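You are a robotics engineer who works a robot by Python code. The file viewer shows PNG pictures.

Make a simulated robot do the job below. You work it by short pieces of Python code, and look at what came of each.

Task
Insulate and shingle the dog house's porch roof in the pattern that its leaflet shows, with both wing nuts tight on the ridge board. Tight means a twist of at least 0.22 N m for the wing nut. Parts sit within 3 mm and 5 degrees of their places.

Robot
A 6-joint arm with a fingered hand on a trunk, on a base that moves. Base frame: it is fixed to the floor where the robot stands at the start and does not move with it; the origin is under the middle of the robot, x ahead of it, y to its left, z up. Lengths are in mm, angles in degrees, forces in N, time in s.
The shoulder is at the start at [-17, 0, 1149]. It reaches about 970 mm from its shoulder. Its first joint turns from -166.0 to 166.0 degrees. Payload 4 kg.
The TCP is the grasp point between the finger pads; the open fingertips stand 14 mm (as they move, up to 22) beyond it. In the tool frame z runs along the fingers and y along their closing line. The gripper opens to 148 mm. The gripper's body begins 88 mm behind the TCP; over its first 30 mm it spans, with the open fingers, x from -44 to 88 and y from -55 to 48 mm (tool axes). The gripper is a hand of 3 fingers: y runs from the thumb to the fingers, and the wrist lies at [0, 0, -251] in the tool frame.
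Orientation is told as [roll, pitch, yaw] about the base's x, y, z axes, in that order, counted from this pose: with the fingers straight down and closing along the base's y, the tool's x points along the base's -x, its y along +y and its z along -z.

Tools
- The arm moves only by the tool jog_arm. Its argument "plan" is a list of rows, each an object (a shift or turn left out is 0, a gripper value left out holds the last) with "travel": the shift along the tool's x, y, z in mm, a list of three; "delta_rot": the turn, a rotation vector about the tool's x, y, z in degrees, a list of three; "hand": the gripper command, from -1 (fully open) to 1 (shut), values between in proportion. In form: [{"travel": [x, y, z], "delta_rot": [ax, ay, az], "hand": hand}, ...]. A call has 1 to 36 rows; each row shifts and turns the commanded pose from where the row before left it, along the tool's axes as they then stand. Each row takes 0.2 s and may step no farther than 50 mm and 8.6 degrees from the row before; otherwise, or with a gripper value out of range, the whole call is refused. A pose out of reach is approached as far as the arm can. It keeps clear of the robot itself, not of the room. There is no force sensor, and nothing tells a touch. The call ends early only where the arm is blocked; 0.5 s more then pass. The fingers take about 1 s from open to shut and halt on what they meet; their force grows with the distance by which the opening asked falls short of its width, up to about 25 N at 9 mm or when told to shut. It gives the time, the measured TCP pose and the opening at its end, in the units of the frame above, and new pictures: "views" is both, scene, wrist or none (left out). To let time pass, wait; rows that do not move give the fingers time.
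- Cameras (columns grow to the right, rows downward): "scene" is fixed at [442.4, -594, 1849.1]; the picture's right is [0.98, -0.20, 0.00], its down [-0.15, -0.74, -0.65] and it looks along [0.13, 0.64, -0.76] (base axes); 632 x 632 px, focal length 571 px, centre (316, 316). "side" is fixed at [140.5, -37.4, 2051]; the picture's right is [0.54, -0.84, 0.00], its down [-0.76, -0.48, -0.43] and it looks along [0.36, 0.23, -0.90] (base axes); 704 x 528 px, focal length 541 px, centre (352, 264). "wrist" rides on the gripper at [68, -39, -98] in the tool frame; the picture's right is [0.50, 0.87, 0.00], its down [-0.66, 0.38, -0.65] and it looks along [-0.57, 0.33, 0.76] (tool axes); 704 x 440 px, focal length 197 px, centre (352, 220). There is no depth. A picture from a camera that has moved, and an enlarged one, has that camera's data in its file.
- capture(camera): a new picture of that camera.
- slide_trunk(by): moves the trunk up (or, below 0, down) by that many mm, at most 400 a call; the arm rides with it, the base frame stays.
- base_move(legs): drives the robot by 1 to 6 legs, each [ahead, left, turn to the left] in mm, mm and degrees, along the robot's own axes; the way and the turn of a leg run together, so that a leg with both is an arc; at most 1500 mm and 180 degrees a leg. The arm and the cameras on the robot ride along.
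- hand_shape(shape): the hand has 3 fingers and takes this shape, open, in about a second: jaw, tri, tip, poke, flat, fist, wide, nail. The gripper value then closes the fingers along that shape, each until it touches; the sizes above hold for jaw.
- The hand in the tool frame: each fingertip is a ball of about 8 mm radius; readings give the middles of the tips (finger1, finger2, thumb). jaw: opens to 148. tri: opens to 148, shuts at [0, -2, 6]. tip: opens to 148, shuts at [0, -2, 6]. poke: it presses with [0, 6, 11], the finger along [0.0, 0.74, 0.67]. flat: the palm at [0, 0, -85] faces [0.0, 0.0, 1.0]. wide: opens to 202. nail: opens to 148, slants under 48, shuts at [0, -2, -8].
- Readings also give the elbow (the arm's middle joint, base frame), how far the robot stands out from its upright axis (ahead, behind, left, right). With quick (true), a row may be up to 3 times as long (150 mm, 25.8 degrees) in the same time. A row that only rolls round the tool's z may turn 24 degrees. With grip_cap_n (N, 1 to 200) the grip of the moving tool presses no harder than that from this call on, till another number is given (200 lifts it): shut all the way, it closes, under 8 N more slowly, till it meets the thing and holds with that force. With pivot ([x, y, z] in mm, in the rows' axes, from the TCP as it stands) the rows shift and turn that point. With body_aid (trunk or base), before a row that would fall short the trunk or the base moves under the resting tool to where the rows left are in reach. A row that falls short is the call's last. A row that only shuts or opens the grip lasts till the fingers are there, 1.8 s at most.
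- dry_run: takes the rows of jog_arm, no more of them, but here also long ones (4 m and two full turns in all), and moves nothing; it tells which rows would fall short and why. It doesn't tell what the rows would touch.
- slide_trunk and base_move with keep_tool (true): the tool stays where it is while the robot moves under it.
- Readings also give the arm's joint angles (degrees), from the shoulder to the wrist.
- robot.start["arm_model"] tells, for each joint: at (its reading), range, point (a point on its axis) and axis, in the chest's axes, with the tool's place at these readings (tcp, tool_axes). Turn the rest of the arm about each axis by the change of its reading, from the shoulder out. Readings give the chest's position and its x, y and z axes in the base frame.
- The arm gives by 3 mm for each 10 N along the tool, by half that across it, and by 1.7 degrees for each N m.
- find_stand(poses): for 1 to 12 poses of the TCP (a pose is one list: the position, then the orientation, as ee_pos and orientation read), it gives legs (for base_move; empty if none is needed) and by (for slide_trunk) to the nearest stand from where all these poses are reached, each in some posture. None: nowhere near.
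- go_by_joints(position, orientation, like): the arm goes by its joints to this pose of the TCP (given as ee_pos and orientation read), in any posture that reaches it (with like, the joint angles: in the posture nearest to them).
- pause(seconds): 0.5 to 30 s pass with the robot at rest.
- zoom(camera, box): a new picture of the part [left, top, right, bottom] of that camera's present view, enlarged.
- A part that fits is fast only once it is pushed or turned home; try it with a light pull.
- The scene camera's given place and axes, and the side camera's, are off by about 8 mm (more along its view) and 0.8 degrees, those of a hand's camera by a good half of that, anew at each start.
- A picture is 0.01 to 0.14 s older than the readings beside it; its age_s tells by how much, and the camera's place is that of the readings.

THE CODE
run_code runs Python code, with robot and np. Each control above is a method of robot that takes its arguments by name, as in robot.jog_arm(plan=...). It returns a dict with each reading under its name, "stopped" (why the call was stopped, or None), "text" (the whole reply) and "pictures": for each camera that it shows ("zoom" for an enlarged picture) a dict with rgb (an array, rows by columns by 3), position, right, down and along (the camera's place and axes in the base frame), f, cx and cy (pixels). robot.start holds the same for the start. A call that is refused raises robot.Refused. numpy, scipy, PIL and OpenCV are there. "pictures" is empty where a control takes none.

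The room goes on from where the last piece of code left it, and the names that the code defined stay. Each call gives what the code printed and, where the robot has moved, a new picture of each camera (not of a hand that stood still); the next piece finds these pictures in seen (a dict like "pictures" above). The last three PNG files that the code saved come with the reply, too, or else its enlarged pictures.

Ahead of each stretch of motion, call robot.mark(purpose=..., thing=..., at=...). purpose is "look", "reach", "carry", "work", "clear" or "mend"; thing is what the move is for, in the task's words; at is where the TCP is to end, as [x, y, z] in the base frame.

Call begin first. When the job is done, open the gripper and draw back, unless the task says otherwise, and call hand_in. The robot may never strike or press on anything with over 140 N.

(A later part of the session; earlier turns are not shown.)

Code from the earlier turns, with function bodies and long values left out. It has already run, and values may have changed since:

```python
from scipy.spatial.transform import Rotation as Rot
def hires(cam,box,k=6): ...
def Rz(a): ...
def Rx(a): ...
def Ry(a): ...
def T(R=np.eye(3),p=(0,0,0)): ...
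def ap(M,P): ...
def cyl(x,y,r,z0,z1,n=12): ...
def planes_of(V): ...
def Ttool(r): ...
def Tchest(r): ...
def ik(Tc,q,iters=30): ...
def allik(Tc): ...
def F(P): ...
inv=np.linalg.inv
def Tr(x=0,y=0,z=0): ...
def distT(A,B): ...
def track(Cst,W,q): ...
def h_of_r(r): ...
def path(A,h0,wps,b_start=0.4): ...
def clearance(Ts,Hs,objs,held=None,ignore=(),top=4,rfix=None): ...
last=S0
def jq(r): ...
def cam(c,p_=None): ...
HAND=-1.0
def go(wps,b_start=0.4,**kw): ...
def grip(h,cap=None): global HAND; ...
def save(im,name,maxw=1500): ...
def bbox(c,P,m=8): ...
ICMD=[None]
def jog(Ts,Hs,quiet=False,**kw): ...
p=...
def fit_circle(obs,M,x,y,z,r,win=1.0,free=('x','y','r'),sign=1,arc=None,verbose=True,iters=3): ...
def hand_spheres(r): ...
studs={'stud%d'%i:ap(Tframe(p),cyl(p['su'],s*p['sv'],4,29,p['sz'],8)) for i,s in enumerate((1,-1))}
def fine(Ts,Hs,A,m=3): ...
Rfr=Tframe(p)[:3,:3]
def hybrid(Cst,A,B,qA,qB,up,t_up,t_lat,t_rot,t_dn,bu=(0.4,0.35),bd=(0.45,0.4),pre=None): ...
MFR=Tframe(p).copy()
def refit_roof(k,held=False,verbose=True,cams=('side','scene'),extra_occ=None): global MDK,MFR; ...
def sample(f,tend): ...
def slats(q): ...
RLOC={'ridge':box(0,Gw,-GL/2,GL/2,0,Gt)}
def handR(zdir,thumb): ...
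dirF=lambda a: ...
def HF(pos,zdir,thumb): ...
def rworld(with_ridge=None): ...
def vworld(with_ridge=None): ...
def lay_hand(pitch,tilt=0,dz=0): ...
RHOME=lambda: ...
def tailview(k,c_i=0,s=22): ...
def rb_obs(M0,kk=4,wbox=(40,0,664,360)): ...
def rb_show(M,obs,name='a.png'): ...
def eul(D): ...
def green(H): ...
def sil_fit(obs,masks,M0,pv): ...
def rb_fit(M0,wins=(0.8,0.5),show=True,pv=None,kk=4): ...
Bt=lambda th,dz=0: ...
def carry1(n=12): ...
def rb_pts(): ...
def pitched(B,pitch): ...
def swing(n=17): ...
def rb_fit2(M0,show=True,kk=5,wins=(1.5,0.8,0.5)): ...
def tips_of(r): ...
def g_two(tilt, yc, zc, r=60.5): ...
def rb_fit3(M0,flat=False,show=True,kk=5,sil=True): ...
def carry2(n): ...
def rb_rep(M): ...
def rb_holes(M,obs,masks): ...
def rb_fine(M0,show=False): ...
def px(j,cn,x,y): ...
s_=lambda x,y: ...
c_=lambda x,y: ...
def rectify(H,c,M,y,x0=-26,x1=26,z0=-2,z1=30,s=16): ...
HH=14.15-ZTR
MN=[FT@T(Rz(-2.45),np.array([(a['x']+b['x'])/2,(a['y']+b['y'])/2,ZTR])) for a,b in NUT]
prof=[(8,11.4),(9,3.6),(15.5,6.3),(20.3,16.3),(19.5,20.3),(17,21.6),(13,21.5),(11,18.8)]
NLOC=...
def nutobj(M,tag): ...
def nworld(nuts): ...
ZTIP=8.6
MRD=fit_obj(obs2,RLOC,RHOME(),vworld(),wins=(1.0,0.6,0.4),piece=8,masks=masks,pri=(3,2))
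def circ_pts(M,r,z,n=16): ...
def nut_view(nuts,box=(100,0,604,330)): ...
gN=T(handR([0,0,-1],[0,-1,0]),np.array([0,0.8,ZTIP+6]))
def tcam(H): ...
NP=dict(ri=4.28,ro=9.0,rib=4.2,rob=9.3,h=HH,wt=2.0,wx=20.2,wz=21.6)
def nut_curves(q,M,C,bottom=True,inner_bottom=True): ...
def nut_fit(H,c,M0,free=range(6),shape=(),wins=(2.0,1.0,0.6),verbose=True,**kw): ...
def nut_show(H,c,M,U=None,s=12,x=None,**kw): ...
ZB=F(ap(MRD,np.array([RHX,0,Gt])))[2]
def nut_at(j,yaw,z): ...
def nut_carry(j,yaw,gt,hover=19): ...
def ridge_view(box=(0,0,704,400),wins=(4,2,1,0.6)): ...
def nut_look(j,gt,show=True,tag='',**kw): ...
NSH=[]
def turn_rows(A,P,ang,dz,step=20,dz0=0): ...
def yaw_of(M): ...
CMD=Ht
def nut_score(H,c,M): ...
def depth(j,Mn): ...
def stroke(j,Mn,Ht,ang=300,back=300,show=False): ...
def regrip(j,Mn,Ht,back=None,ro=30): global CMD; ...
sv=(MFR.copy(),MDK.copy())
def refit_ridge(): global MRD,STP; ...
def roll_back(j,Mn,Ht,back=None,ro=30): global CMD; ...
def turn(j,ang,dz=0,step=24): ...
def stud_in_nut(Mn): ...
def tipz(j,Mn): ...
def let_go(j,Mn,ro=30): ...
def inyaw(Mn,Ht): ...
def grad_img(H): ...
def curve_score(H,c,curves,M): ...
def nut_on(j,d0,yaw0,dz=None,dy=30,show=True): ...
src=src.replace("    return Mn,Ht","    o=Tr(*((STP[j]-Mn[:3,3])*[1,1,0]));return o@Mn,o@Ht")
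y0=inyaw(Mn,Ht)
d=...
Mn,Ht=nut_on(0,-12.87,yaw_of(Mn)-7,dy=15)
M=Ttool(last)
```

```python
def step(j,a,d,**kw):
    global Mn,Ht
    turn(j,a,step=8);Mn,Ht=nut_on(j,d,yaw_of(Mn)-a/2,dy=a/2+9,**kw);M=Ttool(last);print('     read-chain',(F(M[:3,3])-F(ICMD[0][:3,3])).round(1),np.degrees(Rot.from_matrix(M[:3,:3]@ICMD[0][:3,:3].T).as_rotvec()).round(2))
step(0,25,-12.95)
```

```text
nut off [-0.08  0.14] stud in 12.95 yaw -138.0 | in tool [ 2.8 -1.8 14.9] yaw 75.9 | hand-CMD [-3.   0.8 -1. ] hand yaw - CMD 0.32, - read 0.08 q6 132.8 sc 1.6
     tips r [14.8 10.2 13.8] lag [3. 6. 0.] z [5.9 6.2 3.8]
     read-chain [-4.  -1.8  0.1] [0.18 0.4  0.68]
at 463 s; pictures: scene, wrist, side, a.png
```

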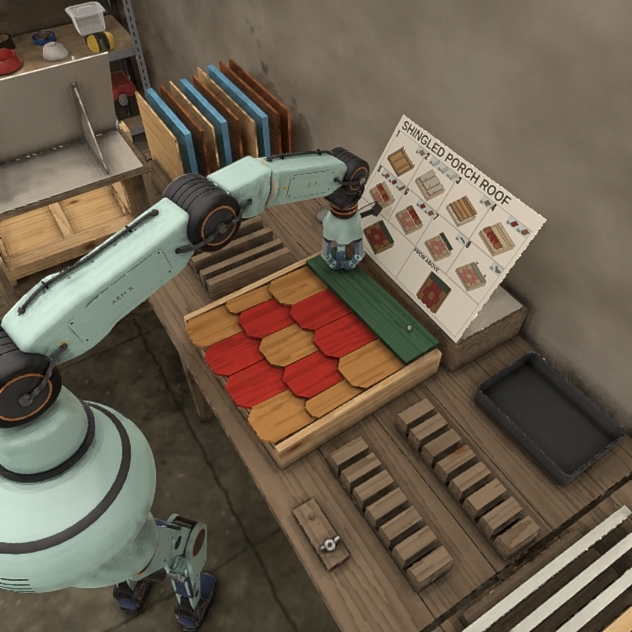

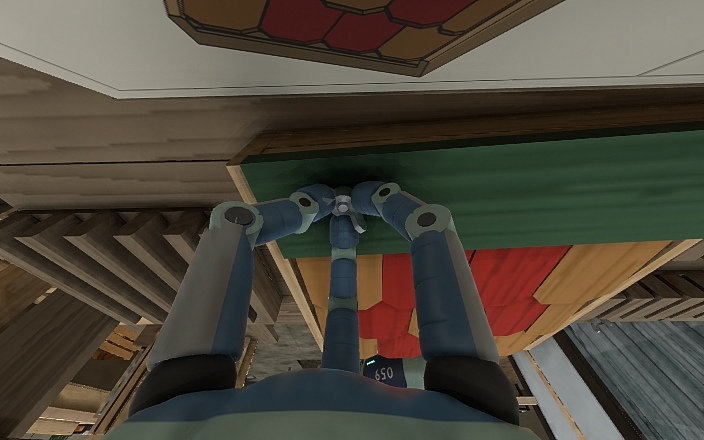

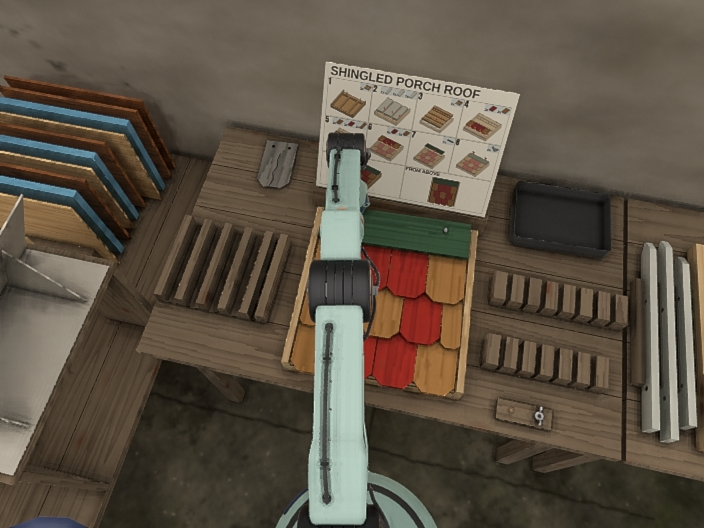

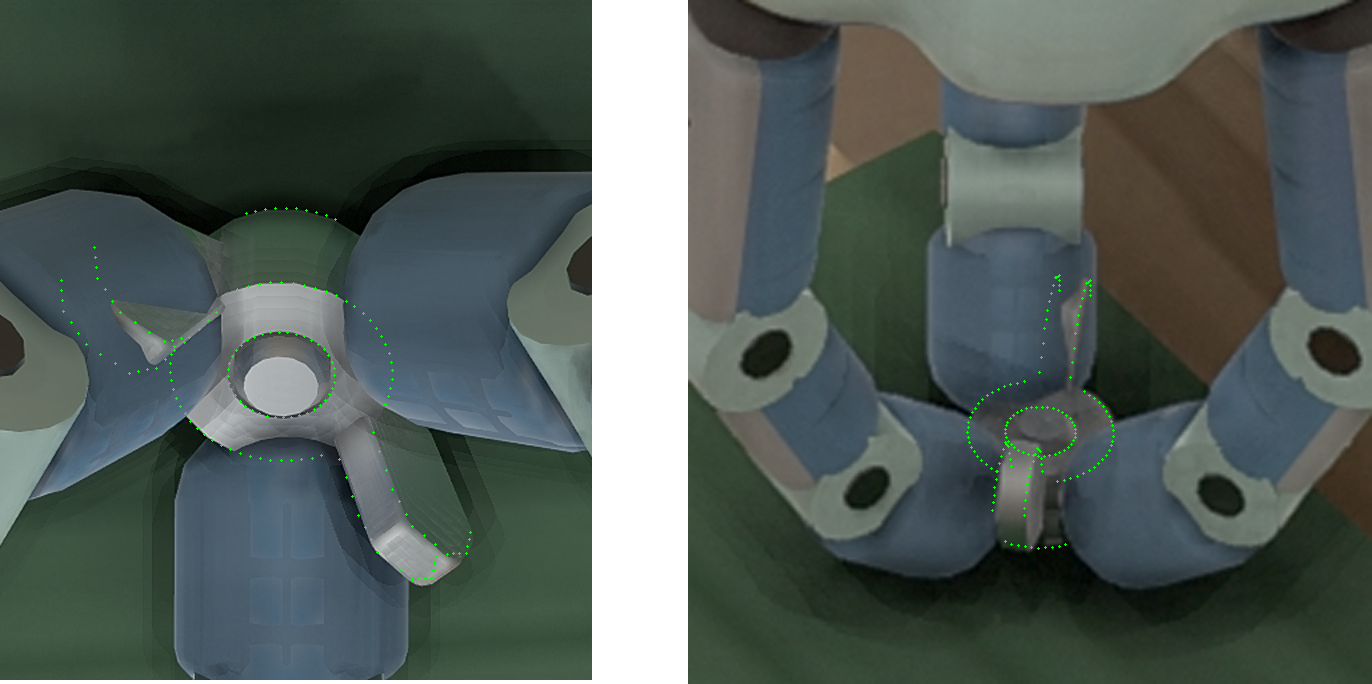

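```python
step(0,25,-13.0)
```

```text
nut off [0.12 0.29] stud in 12.94 yaw -149.7 | in tool [ 5.6 -1.2 15.1] yaw 88.9 | hand-CMD [-3.1  4.9 -0.8] hand yaw - CMD 0.72, - read 0.08 q6 158.0 sc 1.7
     tips r [17.3  8.5 13. ] lag [ 10. -11.  -1.] z [6.3 5.3 4.2]
     read-chain [-3.5  2.9  1. ] [0.07 0.05 1.08]
at 464 s; pictures: scene, wrist, side, a.png
```

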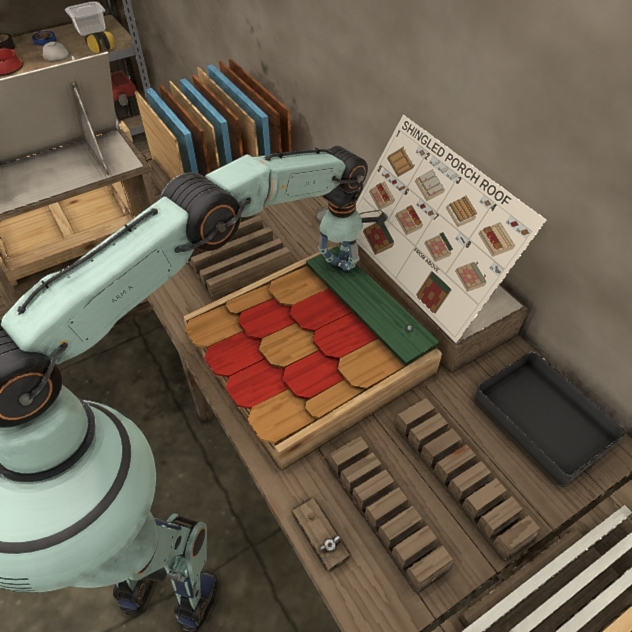

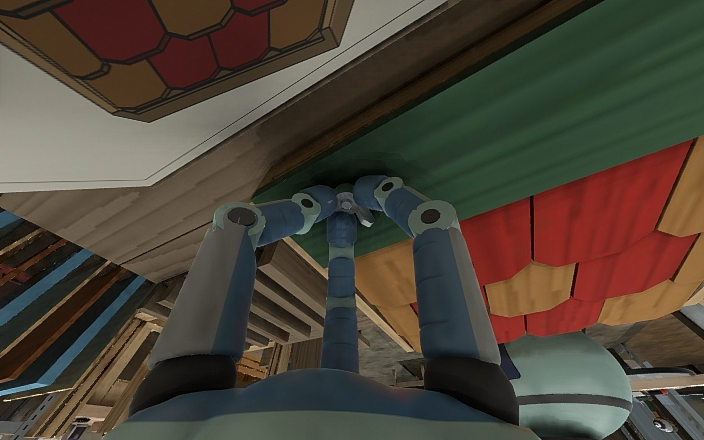

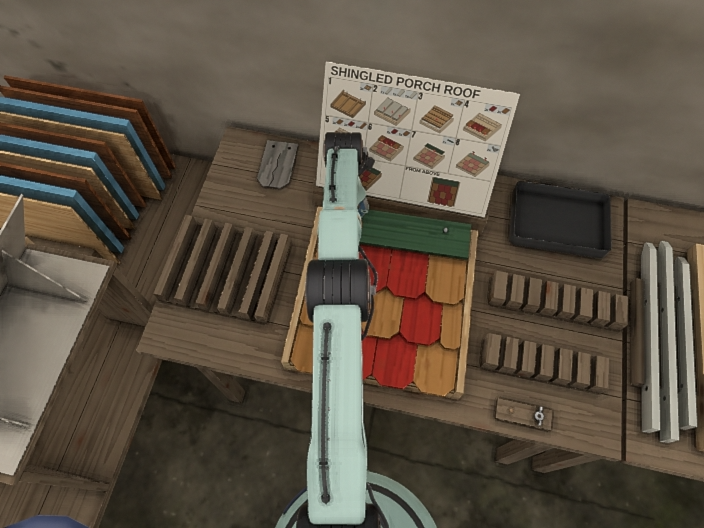

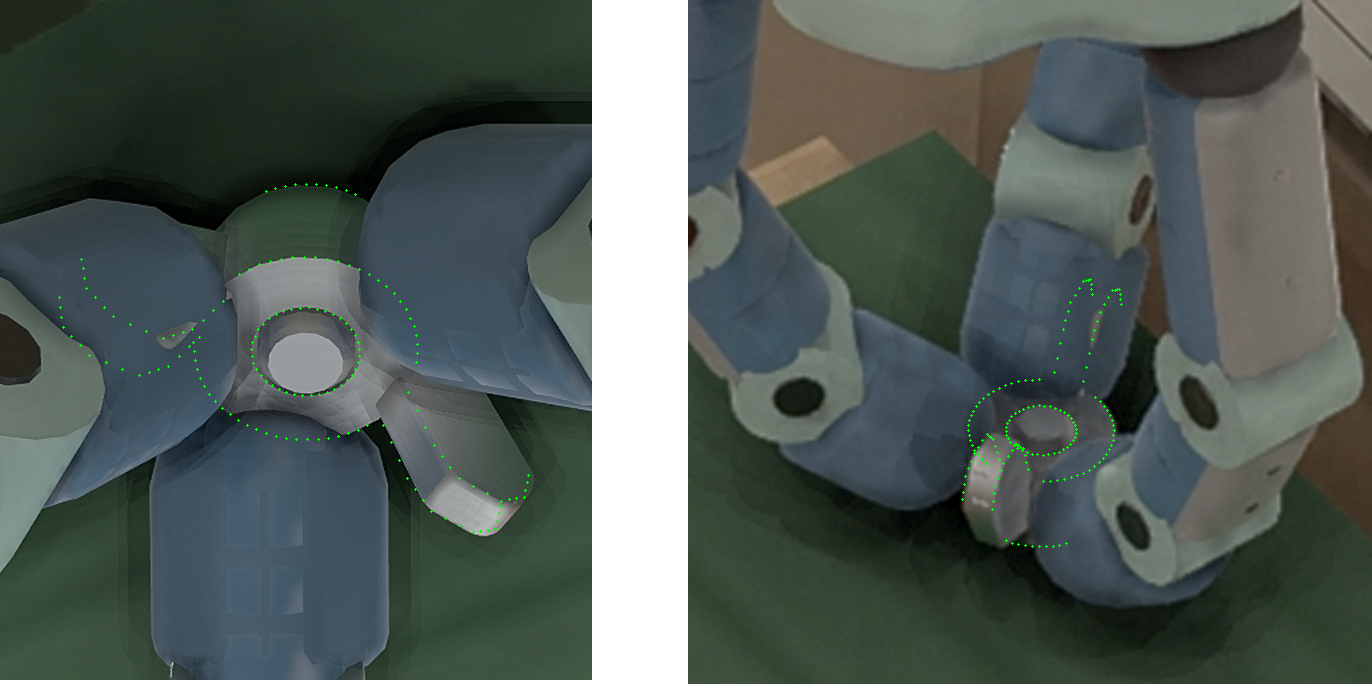

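```python
def hand_meas(n=3):
    out=[]
    for i in range(n):
        c,H_,v,H=ridge_view();out.append(H_)
    return out
HL=hand_meas(2);RL=Ttool(last);yL=yaw_of(Mn)
robot.mark(purpose='clear',thing='wing nut',at=[round(float(x)) for x in CMD[:3,3]])
grip(h_of_r(32));HU=hand_meas(2);RU=Ttool(last)
for a,b in zip(HL,HU):print('loaded - free: shift',(F(a[:3,3])-F(b[:3,3])).round(2),'turn',np.degrees(Rfr.T@Rot.from_matrix(a[:3,:3]@b[:3,:3].T).as_rotvec()).round(3))
print('readings',(F(RL[:3,3])-F(RU[:3,3])).round(2),np.degrees(Rfr.T@Rot.from_matrix(RL[:3,:3]@RU[:3,:3].T).as_rotvec()).round(3))
refit_roof(13,extra_occ={'ridge':ap(MRD,RLOC['ridge'])});refit_ridge()
Mn,Ht=nut_on(0,-12.95,yL,dy=12)
```

```text
t 465.5 stopped None | pos [702.7, 332.3, 916.9] [-0.5, 0.4, 142.6] F [378.29 118.83  88.51] | w 47.4 tips [[28.6, 15.8, 6.6], [-27.4, 17.0, 6.1], [0.4, -31.6, 5.4]] | q [ 31.9  68.   38.8   2.1  69.2 158.6]
loaded - free: shift [-3.89  6.48 -1.03] turn [-0.25  0.47  1.25]
loaded - free: shift [-3.89  6.48 -1.03] turn [-0.25  0.47  1.24]
readings [-3.87  6.36  0.2 ] [-0.15  0.26  1.2 ]
   frame moved [-0.8 -0.5] yaw 0.06 | deck in frame [-0.5 -0.1] yaw 0.13
   holes off (L,R) [[-0.67, 0.13, 0.53], [1.43, 0.14, 0.56]] rot [-0.01 -0.19  0.5 ]
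  nut off [-0.07 -0.06] stud in 12.80 yaw -148.9 | in tool [-1.9 -0.8 16.2] yaw 90.9 | hand-CMD [ 0.9 -1.9  0.3] hand yaw - CMD -0.56, - read -0.01 q6 158.6 sc 1.8
     tips r [32.7 32.2 31.6] lag [ 1.  2. -1.] z [6.6 6.1 5.4]
at 466 s; pictures: scene, wrist, side, a.png
```

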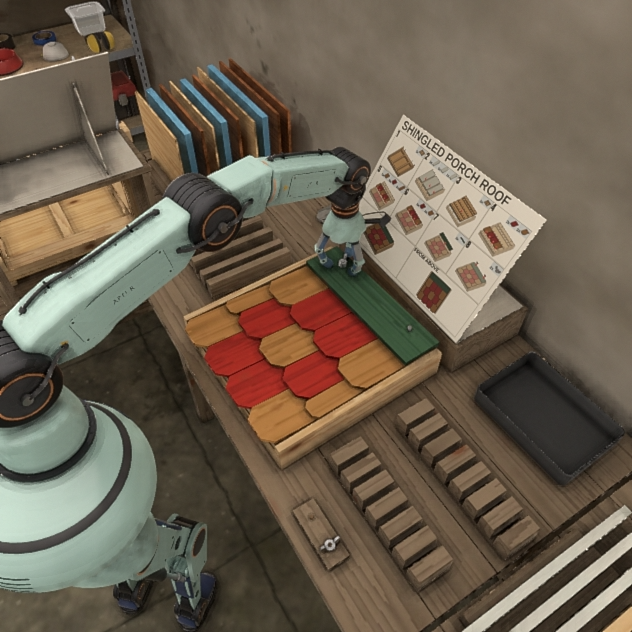

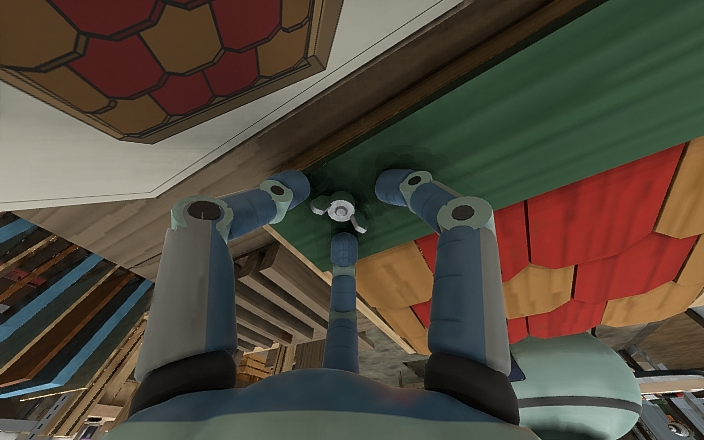

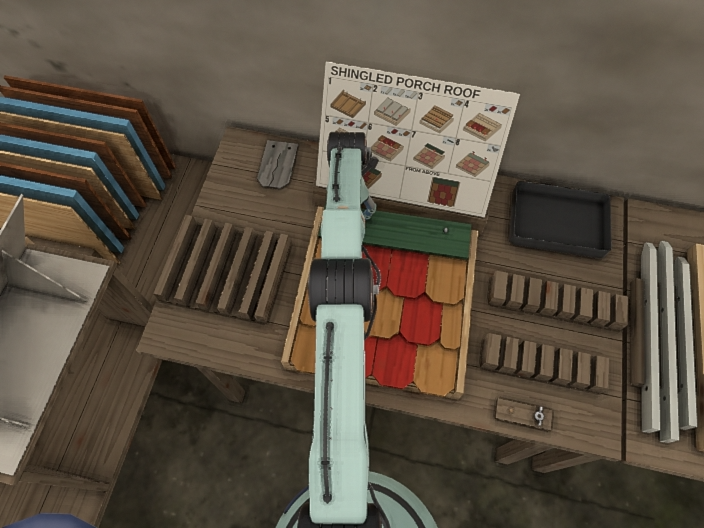

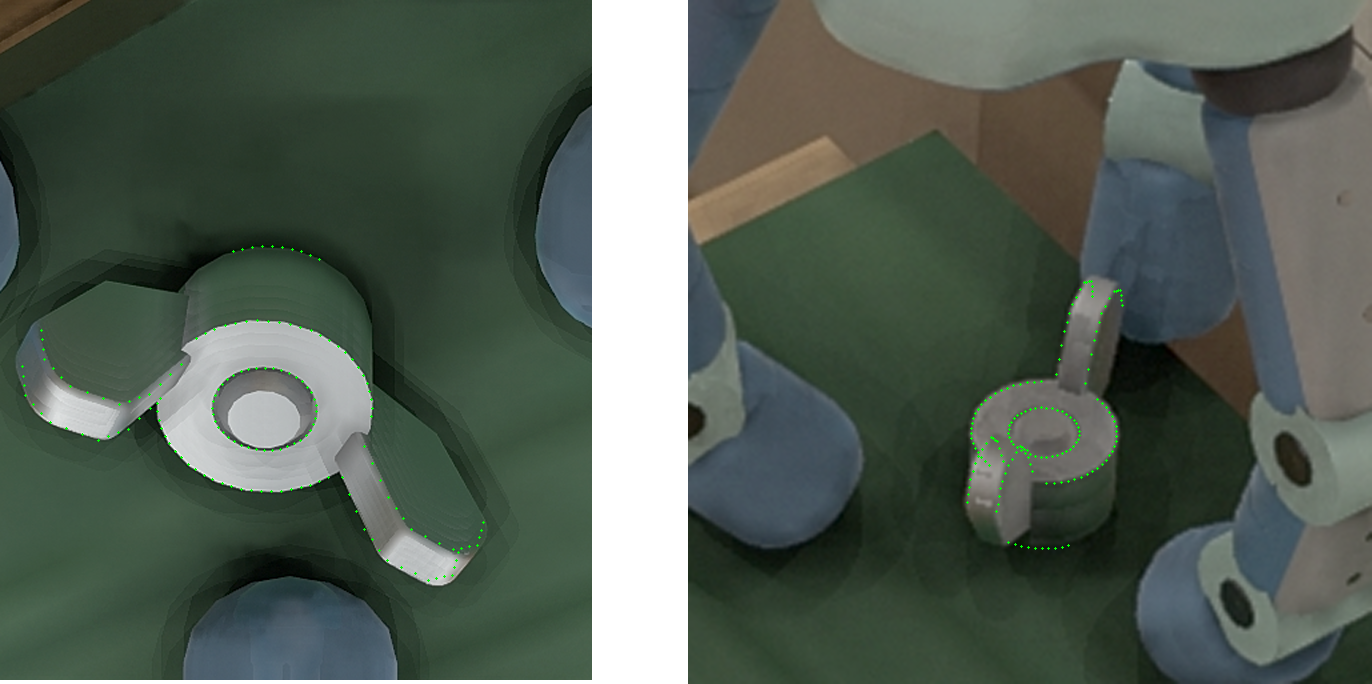

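```python
MNA=Mn;CMD=Ht;Cst=Tchest(last)
for i,s in enumerate((1,-1)): studs['stud%d'%i]=ap(MFR,cyl(p['su'],s*p['sv'],4,29,p['sz'],8))
GN=MN[1]@gN;Hv=Tr(0,0,30)@GN;QN=[q for q in allik(inv(Cst)@Hv) if q[4]>0][0];print(QN.round(0))
up=p['zt']+140-CMD[2,3]
f=hybrid(Cst,CMD,Hv,jq(last),QN,up,(0.12,0.55),(0.55,2.5),(0.5,2.6),(2.1,2.85),bu=(0.24,0.3));Ts=sample(f,3.05);Ts[-1]=Hv
Hs=[h_of_r(32)]*3+[h_of_r(30)]*(len(Ts)-3);Hs=[h_of_r(32)]*len(Ts)
O=nworld({'A':MNA,'B':MN[1]});W,Hh=fine(Ts,Hs,CMD,4);c=clearance(W,Hh,O,top=5);print(len(Ts),c);print(clearance(W[12:],Hh[12:],O,top=3))
Q=track(Cst,Ts,jq(last));print(np.abs(np.diff(Q,axis=0)).max(0).round(0))
```

```text
[  91.   44.  107.    8.   29. -145.]
16 [(('hand', 'Aw1'), (-10.8, 1, 6)), (('hand', 'Aw2'), (1.0, 2, 12)), (('hand', 'ridge'), (2.9, 0, 6)), (('hand', 'Ahub'), (12.5, 5, 12)), (('hand', 'stud0'), (17.4, 6, 12))]
[(('hand', 'Bw1'), (17.7, 51, 6)), (('hand', 'Bw2'), (17.7, 51, 0)), (('hand', 'Bhub'), (18.6, 51, 0))]
[ 7.  7. 13.  1.  7. 29.]
at 466 s; pictures: none, as the robot has not moved
```

```python
print(ap(inv(MNA)@CMD,tips_of(32)).round(1));print(ap(inv(MNA)@Ts[0],tips_of(32)).round(1),distT(CMD,Ts[0]),distT(CMD,f(0)));print(jq(last),ik(inv(Cst)@CMD,jq(last),60))
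```

```text
[[ 17.4  29.3  10.2]
 [ 16.5 -26.1   9.9]
 [-31.1   2.3  10.5]]
[[ 17.4  29.3  19.4]
 [ 16.5 -26.1  19.1]
 [-31.1   2.3  19.7]] (np.float64(9.215935323432063), np.float64(4.2314721900143445e-05)) (np.float64(0.0), np.float64(4.2314721900143445e-05))
[ 31.9  68.   38.8   2.1  69.2 158.6] (array([ 31.91,  67.53,  40.34,   2.13,  68.17, 158.54]), True)
at 466 s; pictures: none, as the robot has not moved
```

```python
N_,D_=planes_of(O['Aw1']); print(len(N_)); S=hand_spheres(32); P=ap(W[1],S[:,:3]); print(ap(inv(MNA),P[6]).round(1),S[6],(P[6]@N_.T-D_).round(1)); print(ap(inv(MNA),O['Aw1']).round(1))
```

```text
10
[ 16.5 -26.1  14.5] [-27.71  16.     6.     8.5 ] [-25.3 -16.4  -2.8 -22.8  -2.4 -20.1  -2.3 -22.6  -2.8 -23.9]
[[ 8.  -2.  11.4]
 [ 8.   2.  11.4]
 [ 9.  -2.   3.6]
 [ 9.   2.   3.6]
 [15.5 -2.   6.3]
 [15.5  2.   6.3]
 [20.3 -2.  16.3]
 [20.3  2.  16.3]
 [19.5 -2.  20.3]
 [19.5  2.  20.3]
 [17.  -2.  21.6]
 [17.   2.  21.6]
 [13.  -2.  21.5]
 [13.   2.  21.5]
 [11.  -2.  18.8]
 [11.   2.  18.8]]
at 466 s; pictures: none, as the robot has not moved
```

```python
NLOC['w1']=np.array([[x,y,z] for y in (-2,2) for x,z in prof],float);NLOC['w2']=np.array([[-x,y,z] for y in (-2,2) for x,z in prof],float)
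f=hybrid(Cst,CMD,Hv,jq(last),QN,up,(0.12,0.55),(0.55,2.6),(0.5,2.85),(2.25,3.0),bu=(0.24,0.3));Ts=sample(f,3.2);Ts[-1]=Hv;Hs=[h_of_r(32)]*len(Ts)
O=nworld({'A':MNA,'B':MN[1]});W,Hh=fine(Ts,Hs,CMD,4);c=clearance(W,Hh,O,top=4);print(len(Ts),c);c2=clearance(W[12:],Hh[12:],O,top=3);print(c2)
Q=track(Cst,Ts,jq(last));print(np.abs(np.diff(Q,axis=0)).max(0).round(0));assert c[0][1][0]>1.5 and c2[0][1][0]>10
robot.mark(purpose='reach',thing='wing nut',at=[round(float(x)) for x in GN[:3,3]])
assert jog(Ts,Hs,quick=True)
c,Ht,v=nut_view({'B':MN[1]});print(np.round(v['sd'],2),v['med'],'true-CMD',(F(Ht[:3,3])-F(CMD[:3,3])).round(1))
H2=hires('wrist',(305,140,385,225),k=6);MB,xB,U=nut_fit(H2,c,MN[1],free=(0,1,5),inner_bottom=False);save(nut_show(H2,c,MB,s=8,inner_bottom=False),'a.png')
V=ap(RHOME(),RLOC['ridge']);refit_roof(13,extra_occ={'ridge':ap(MRD,RLOC['ridge'])});refit_ridge()
ob=[(hires(cn,bbox(cam(cn),V,10),k=6),cam(cn)) for cn in ('side','scene')]
q=fit_circle(ob,MFR,p['su'],-120,84.4,3.1,win=0.7,free='xyz',sign=0,iters=4);q=fit_circle(ob,MFR,p['su'],120,ZB-0.5+HH,9.0,win=0.7,free='xyz',sign=-1,iters=4)
```

```text
16 [(('hand', 'Aw2'), (1.9, 1, 12)), (('hand', 'ridge'), (3.2, 0, 6)), (('hand', 'Bw1'), (11.5, 63, 6)), (('hand', 'Bw2'), (11.5, 63, 0))]
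[(('hand', 'Bw1'), (11.5, 51, 6)), (('hand', 'Bw2'), (11.5, 51, 0)), (('hand', 'Bhub'), (18.6, 51, 0))]
[ 7.  7. 14.  1.  7. 28.]
t 469.2 stopped None | pos [535.0, -268.4, 879.4] [0.0, 0.1, 20.0] F [  -5.94 -372.43   51.01] | w 47.4 tips [[28.6, 15.8, 6.6], [-27.4, 17.0, 6.1], [0.4, -31.6, 5.4]] | q [  91.1   43.8  106.9    7.8   29.7 -144.2]
   err(tool) [-4.06  1.04 -0.71] [ 0.    0.1  -0.02]
   chain err (base) [ 1.95 -2.07 -0.64] [ 0.35  0.01 -0.11]
[0.34 0.36 0.34 0.09 0.09 0.03] 0.05834103566170876 true-CMD [1.5 1.  1.1]
   nut [-0.1  -0.12  0.    0.    0.    0.04] sd [0.03 0.02 0.19] med 0.061 {}
   frame moved [-0.8 -0.5] yaw 0.06 | deck in frame [0.5 2. ] yaw -0.50
   holes off (L,R) [[-0.68, 0.19, 0.49], [1.47, 0.2, 0.51]] rot [-0.01 -0.19  0.51]
   circle {'x': 376.82, 'y': -119.97, 'z': 84.47, 'r': 3.1} med 0.033
   circle {'x': 376.91, 'y': 119.99, 'z': 83.02, 'r': 9.0} med 0.048
at 469 s; pictures: scene, wrist, side, a.png
```

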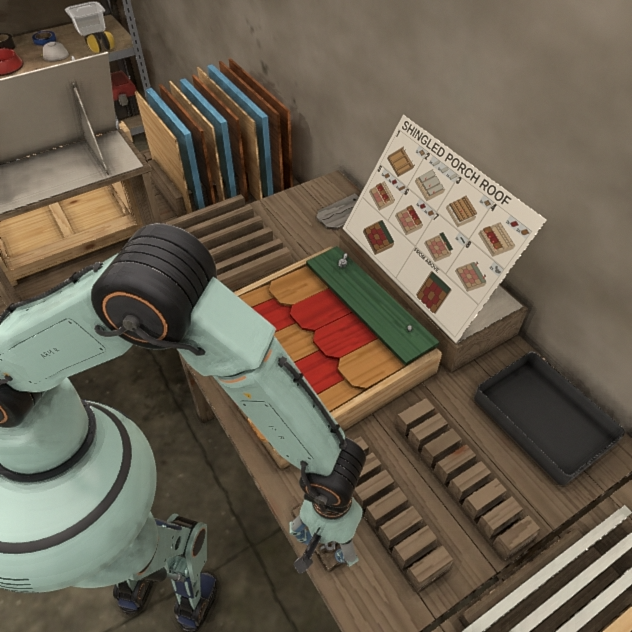

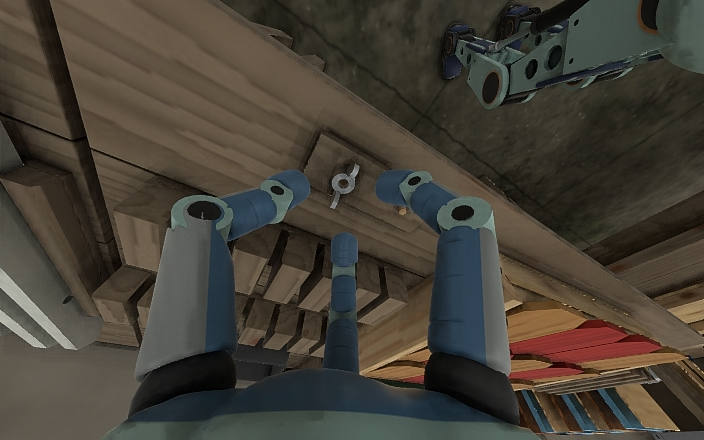

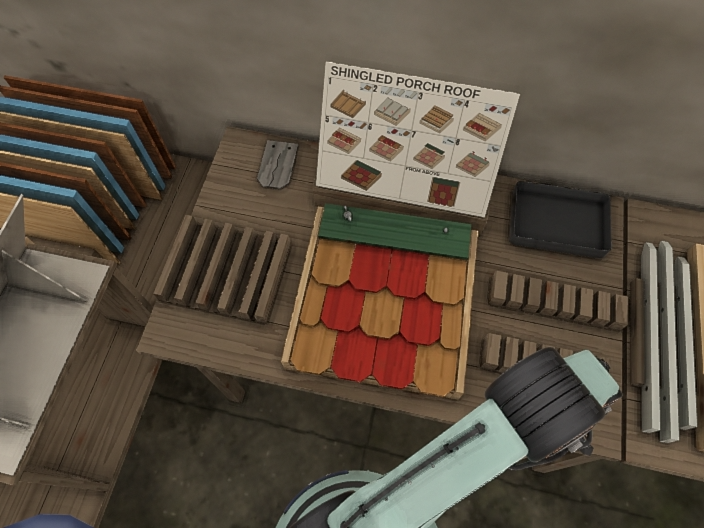

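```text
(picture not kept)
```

```python
MDK=MFR@inv(sv[0])@sv[1]
STP=[ap(MFR,np.array([376.8,119.95,84.45])),ap(MFR,np.array([376.82,-119.95,84.45]))]
CMD=Ht;GN=MN[1]@T(gN[:3,:3],np.array([0,0.8,ZTIP+6-0.3]))
Ts,Hs=path(CMD,HAND,[dict(T=Tr(0,0,22)@GN,v=35,b=0.2,h=h_of_r(30)),dict(T=GN,v=45,b=0.3)],b_start=0.2)
robot.mark(purpose='reach',thing='wing nut',at=[round(float(x)) for x in GN[:3,3]])
assert jog(Ts,Hs,quiet=True)
c,Ht,v=nut_view({'B':MN[1]});D=inv(GN)@Ht;print(D[:3,3].round(1),eul(D),np.round(v['sd'],2),v['med'])
if np.abs(D[:3,3]).max()<1.5:
    CMD=Ht;grip(1,12);gB=inv(MN[1])@CMD
    robot.mark(purpose='carry',thing='wing nut',at=[round(float(x)) for x in STP[1]+[0,0,12]])
    assert go([dict(T=Tr(0,0,30)@CMD,v=70,b=0.3)],b_start=0.3)
    H2=hires('wrist',(308,160,382,245),k=6);MBt,xB,U=nut_fit(H2,tcam(H2),inv(gB));print('nut in tool',MBt[:3,3].round(2),'axis',MBt[:3,2].round(3),'x',MBt[:3,0].round(3));save(nut_show(H2,tcam(H2),MBt,s=9),'a.png')
```

```text
[-0.   0.9 -0.8] [-0.26 -0.12 -0.22] [0.31 0.36 0.29 0.12 0.11 0.04] 0.029467084751559285
t 472.2 stopped None | pos [531.8, -270.7, 847.8] [0.0, 0.2, 19.9] F [  -9.77 -373.33   19.41] | w 17.4 tips [[10.7, 6.3, 4.4], [-13.1, 8.4, 4.3], [-0.1, -15.1, 5.1]] | q [  91.    47.8  106.4    8.7   26.3 -145.1]
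t 473.5 stopped None | pos [532.7, -270.2, 877.5] [0.0, 0.2, 19.9] F [  -8.75 -373.22   49.11] | w 17.4 tips [[10.6, 6.1, 4.9], [-13.6, 8.1, 5.4], [-0.1, -15.1, 5.1]] | q [  91.2   44.   107.     7.8   29.4 -144.3]
   err(tool) [-1.26 -0.73  1.73] [0.26 0.32 0.3 ]
   chain err (base) [ 0.6  -2.52 -1.13] [ 0.46  0.26 -0.  ]
   nut [-0.51 -0.49 -0.9  -2.76 -0.7   2.32] sd [0.39 0.19 0.57 0.62 0.47 0.36] med 0.078 {}
nut in tool [ 0.42 -2.77 16.02] axis [ 0.01  0.05 -1.  ] x [-1.    0.04 -0.01]
at 474 s; pictures: scene, wrist, side, a.png
```

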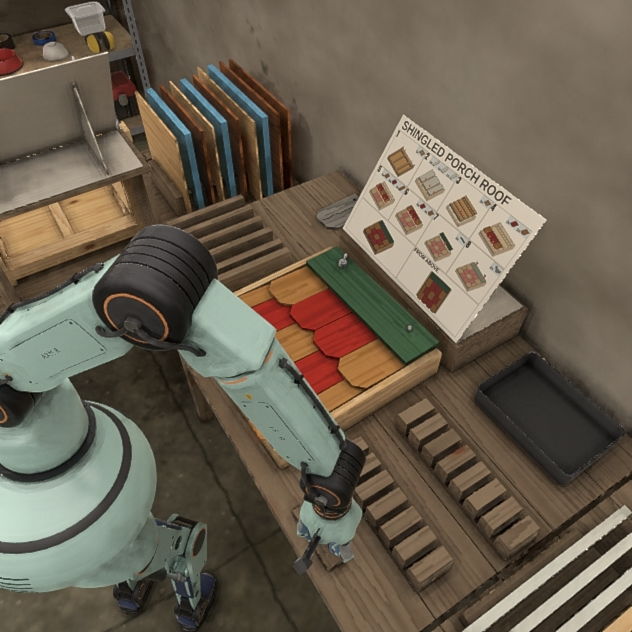

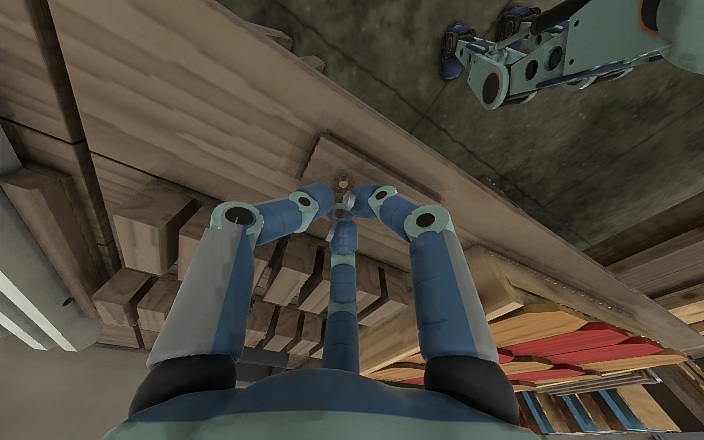

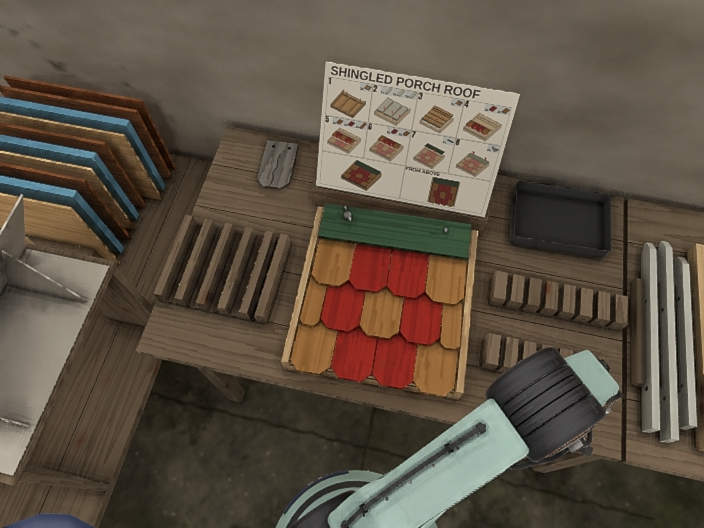

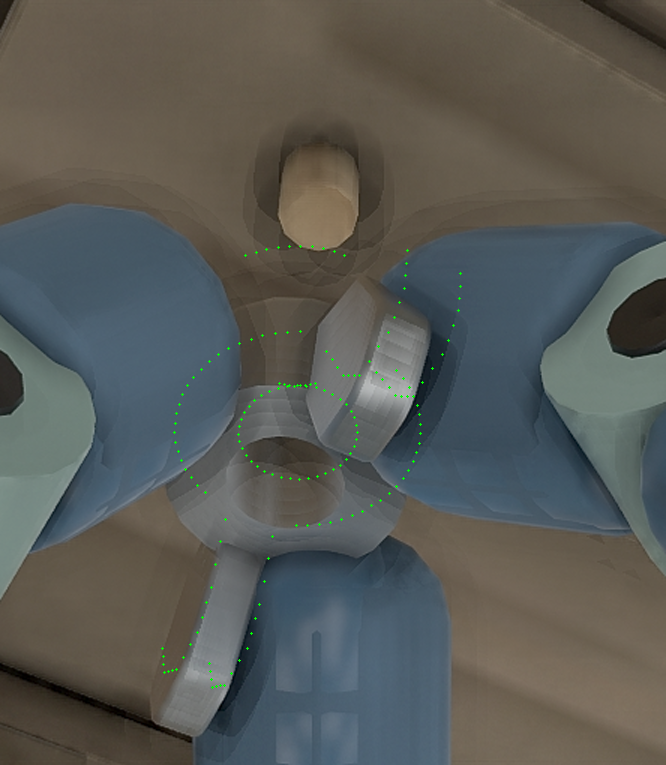

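```python
def nut_held(g0,show=True,wide=True,**kw):
    H2=hires('wrist',(308,160,382,250),k=6);c=tcam(H2);cur=nut_curves(NP,g0,c['C'],inner_bottom=False);hub=[P for nm,P in cur if nm in('ri','ro')];al=[P for nm,P in cur];M0=g0;pv=np.array([0,0,HH])
    for rg,st in (((5,0.25),(0.3,0.1)) if wide else ((1.2,0.15),)):
        cand=[Tr(x,y,0)@M0 for x in np.arange(-rg,rg+.01,st) for y in np.arange(-rg,rg+.01,st)];M0=cand[int(np.argmax([curve_score(H2,c,hub,M) for M in cand]))]
    if wide:
        ln=ap(M0,pv)-c['C'];ln/=np.linalg.norm(ln)
        cand=[Tr(*(ln*d))@M0@Tr(*pv)@T(Rz(a)@Ry(b)@Rx(e))@Tr(*(-pv)) for a in np.arange(-12,12.1,2) for b in np.arange(-14,14.1,2) for e in np.arange(-14,14.1,2) for d in (-3,0,3)]
        M0=cand[int(np.argmax([curve_score(H2,c,al,M) for M in cand]))]
    g,x,U=nut_fit(H2,c,M0,wins=(0.8,0.5),**kw);print('   nut in tool',g[:3,3].round(2),'axis',g[:3,2].round(3),'x',g[:3,0].round(3),'tips in nut',ap(inv(g),np.array(last['fingertips'])).round(1).tolist())
    if show:save(nut_show(H2,c,g,s=11),'a.png')
    return g
MBt=nut_held(inv(gB))
```

```text
nut [-0.43 -0.36  0.66  0.14 -0.57 -0.09] sd [0.21 0.07 0.27 0.32 0.33 0.18] med 0.041 {}
   nut in tool [-2.61 -0.97 14.46] axis [-0.03 -0.03 -1.  ] x [-1.    0.06  0.03] tips in nut [[-13.0, 8.2, 8.9], [11.3, 8.7, 9.1], [-3.7, -13.6, 9.7]]
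at 474 s; pictures: a.png
```

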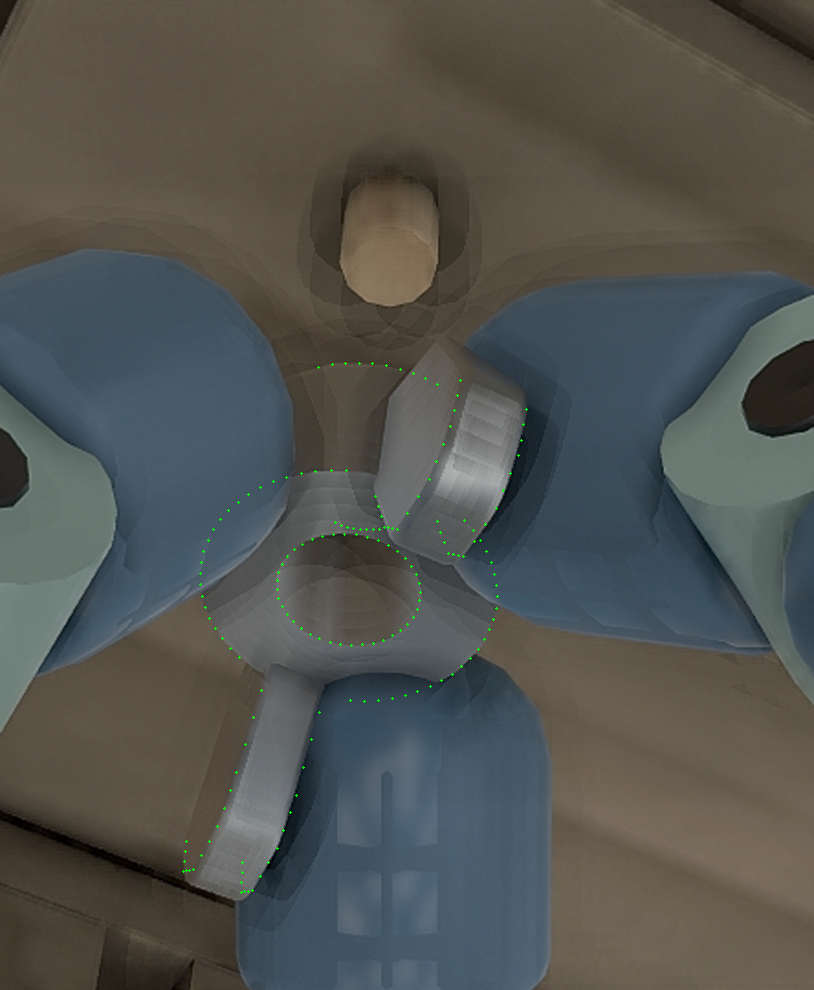

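```python
Cst=Tchest(last)
Ts,cl=nut_carry(1,64,MBt,hover=17);assert cl>10
Q=track(Cst,Ts,jq(last));assert -168<Q[-1][5]<-150
robot.mark(purpose='carry',thing='wing nut',at=[round(float(x)) for x in (nut_at(1,64,80)@inv(MBt))[:3,3]])
assert jog(Ts,[1]*len(Ts),quick=True)
MBt=nut_held(MBt,show=False,wide=False);NSH.clear();Mn,Ht,g=nut_look(1,MBt)
```

```text
13 [(('hand', 'stud1'), (15.7, 36, 0)), (('held', 'stud1'), (16.4, 36)), (('hand', 'ridge'), (28.4, 36, 0)), (('held', 'ridge'), (29.1, 36))] [  52.   64.   45.    4.   67. -163.] [ 6.  6. 11.  1.  5.  3.]
t 476.4 stopped None | pos [792.1, 105.8, 940.8] [-1.9, -1.1, 82.5] F [ 374.5  -124.65  112.41] | w 17.4 tips [[9.7, 4.6, 5.5], [-13.9, 7.1, 4.9], [-0.1, -15.1, 5.1]] | q [  52.    65.1   43.1    3.8   67.3 -162. ]
   err(tool) [ 1.89 -2.14  6.39] [0.13 0.59 0.29]
   chain err (base) [-0.62 -3.85 -0.64] [ 0.22  0.   -0.02]
   nut [-0.29 -0.21  0.44 -0.42 -0.41  0.84] sd [0.19 0.07 0.25 0.29 0.34 0.18] med 0.037 {}
   nut in tool [-2.43 -1.89 14.03] axis [-0.02 -0.02 -1.  ] x [-1.    0.08  0.02] tips in nut [[-11.7, 7.6, 8.1], [12.0, 8.3, 9.2], [-3.5, -12.8, 9.2]]
   nut base - stud top [ 0.19 -3.72 11.87] axis tilt [-0.3  0.3] yaw 64.6 | in tool [-2.4 -1.9 14. ] yaw 4.5 | hand-CMD [-0.4 -3.  -5.6] q6 -162 view 0.14
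at 476 s; pictures: scene, wrist, side, a.png
```

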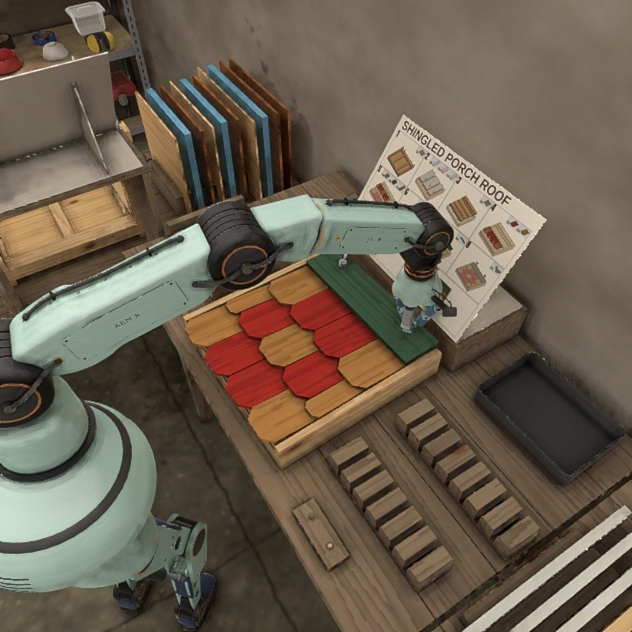

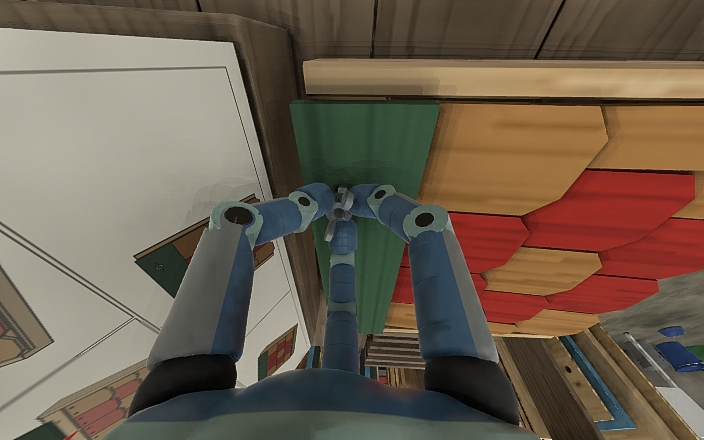

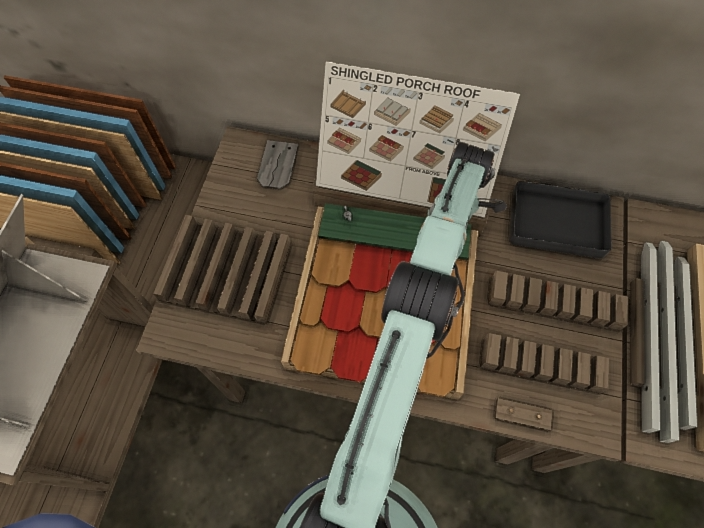

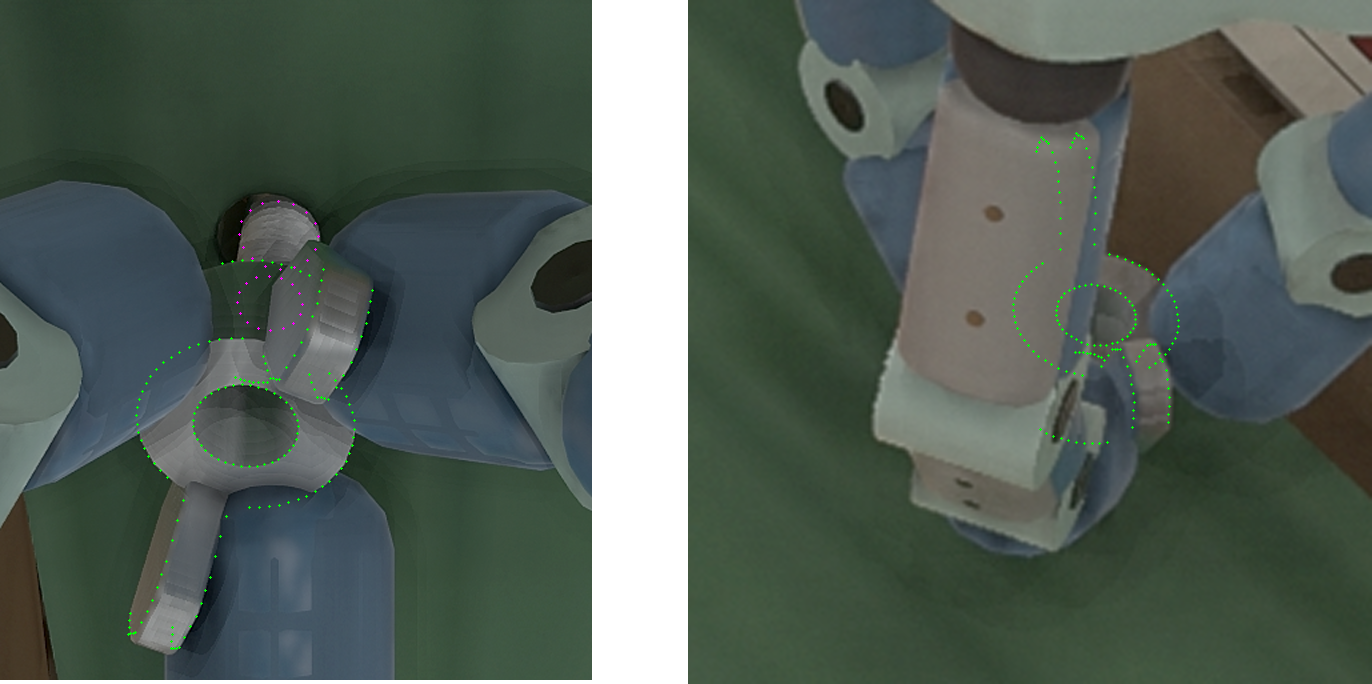

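```python
MBt=g;CMD=Ht;Tg=nut_at(1,64.6,84.45+2.3)@inv(MBt)
assert go([dict(T=Tr(0,0,5)@Tg,v=22,w=5,b=0.2),dict(T=Tg,v=16,b=0.25)],b_start=0.2,quiet=True)
MBt=nut_held(MBt,show=False,wide=False);Mn,Ht,MBt=nut_look(1,MBt)
```

```text
nut [ 0.   -0.09 -0.03 -0.55 -0.19  0.11] sd [0.19 0.06 0.25 0.29 0.34 0.18] med 0.037 {}
   nut in tool [-2.48 -1.94 14.05] axis [-0.02 -0.01 -1.  ] x [-1.    0.08  0.02] tips in nut [[-11.8, 7.6, 8.2], [12.0, 8.2, 9.2], [-3.6, -12.8, 9.1]]
   nut base - stud top [0.91 0.92 3.71] axis tilt [-0.5 -0.1] yaw 64.6 | in tool [-2.6 -1.9 14.1] yaw 4.5 | hand-CMD [0.8 0.8 1.5] q6 -162 view 0.17
at 478 s; pictures: scene, wrist, side, a.png
```

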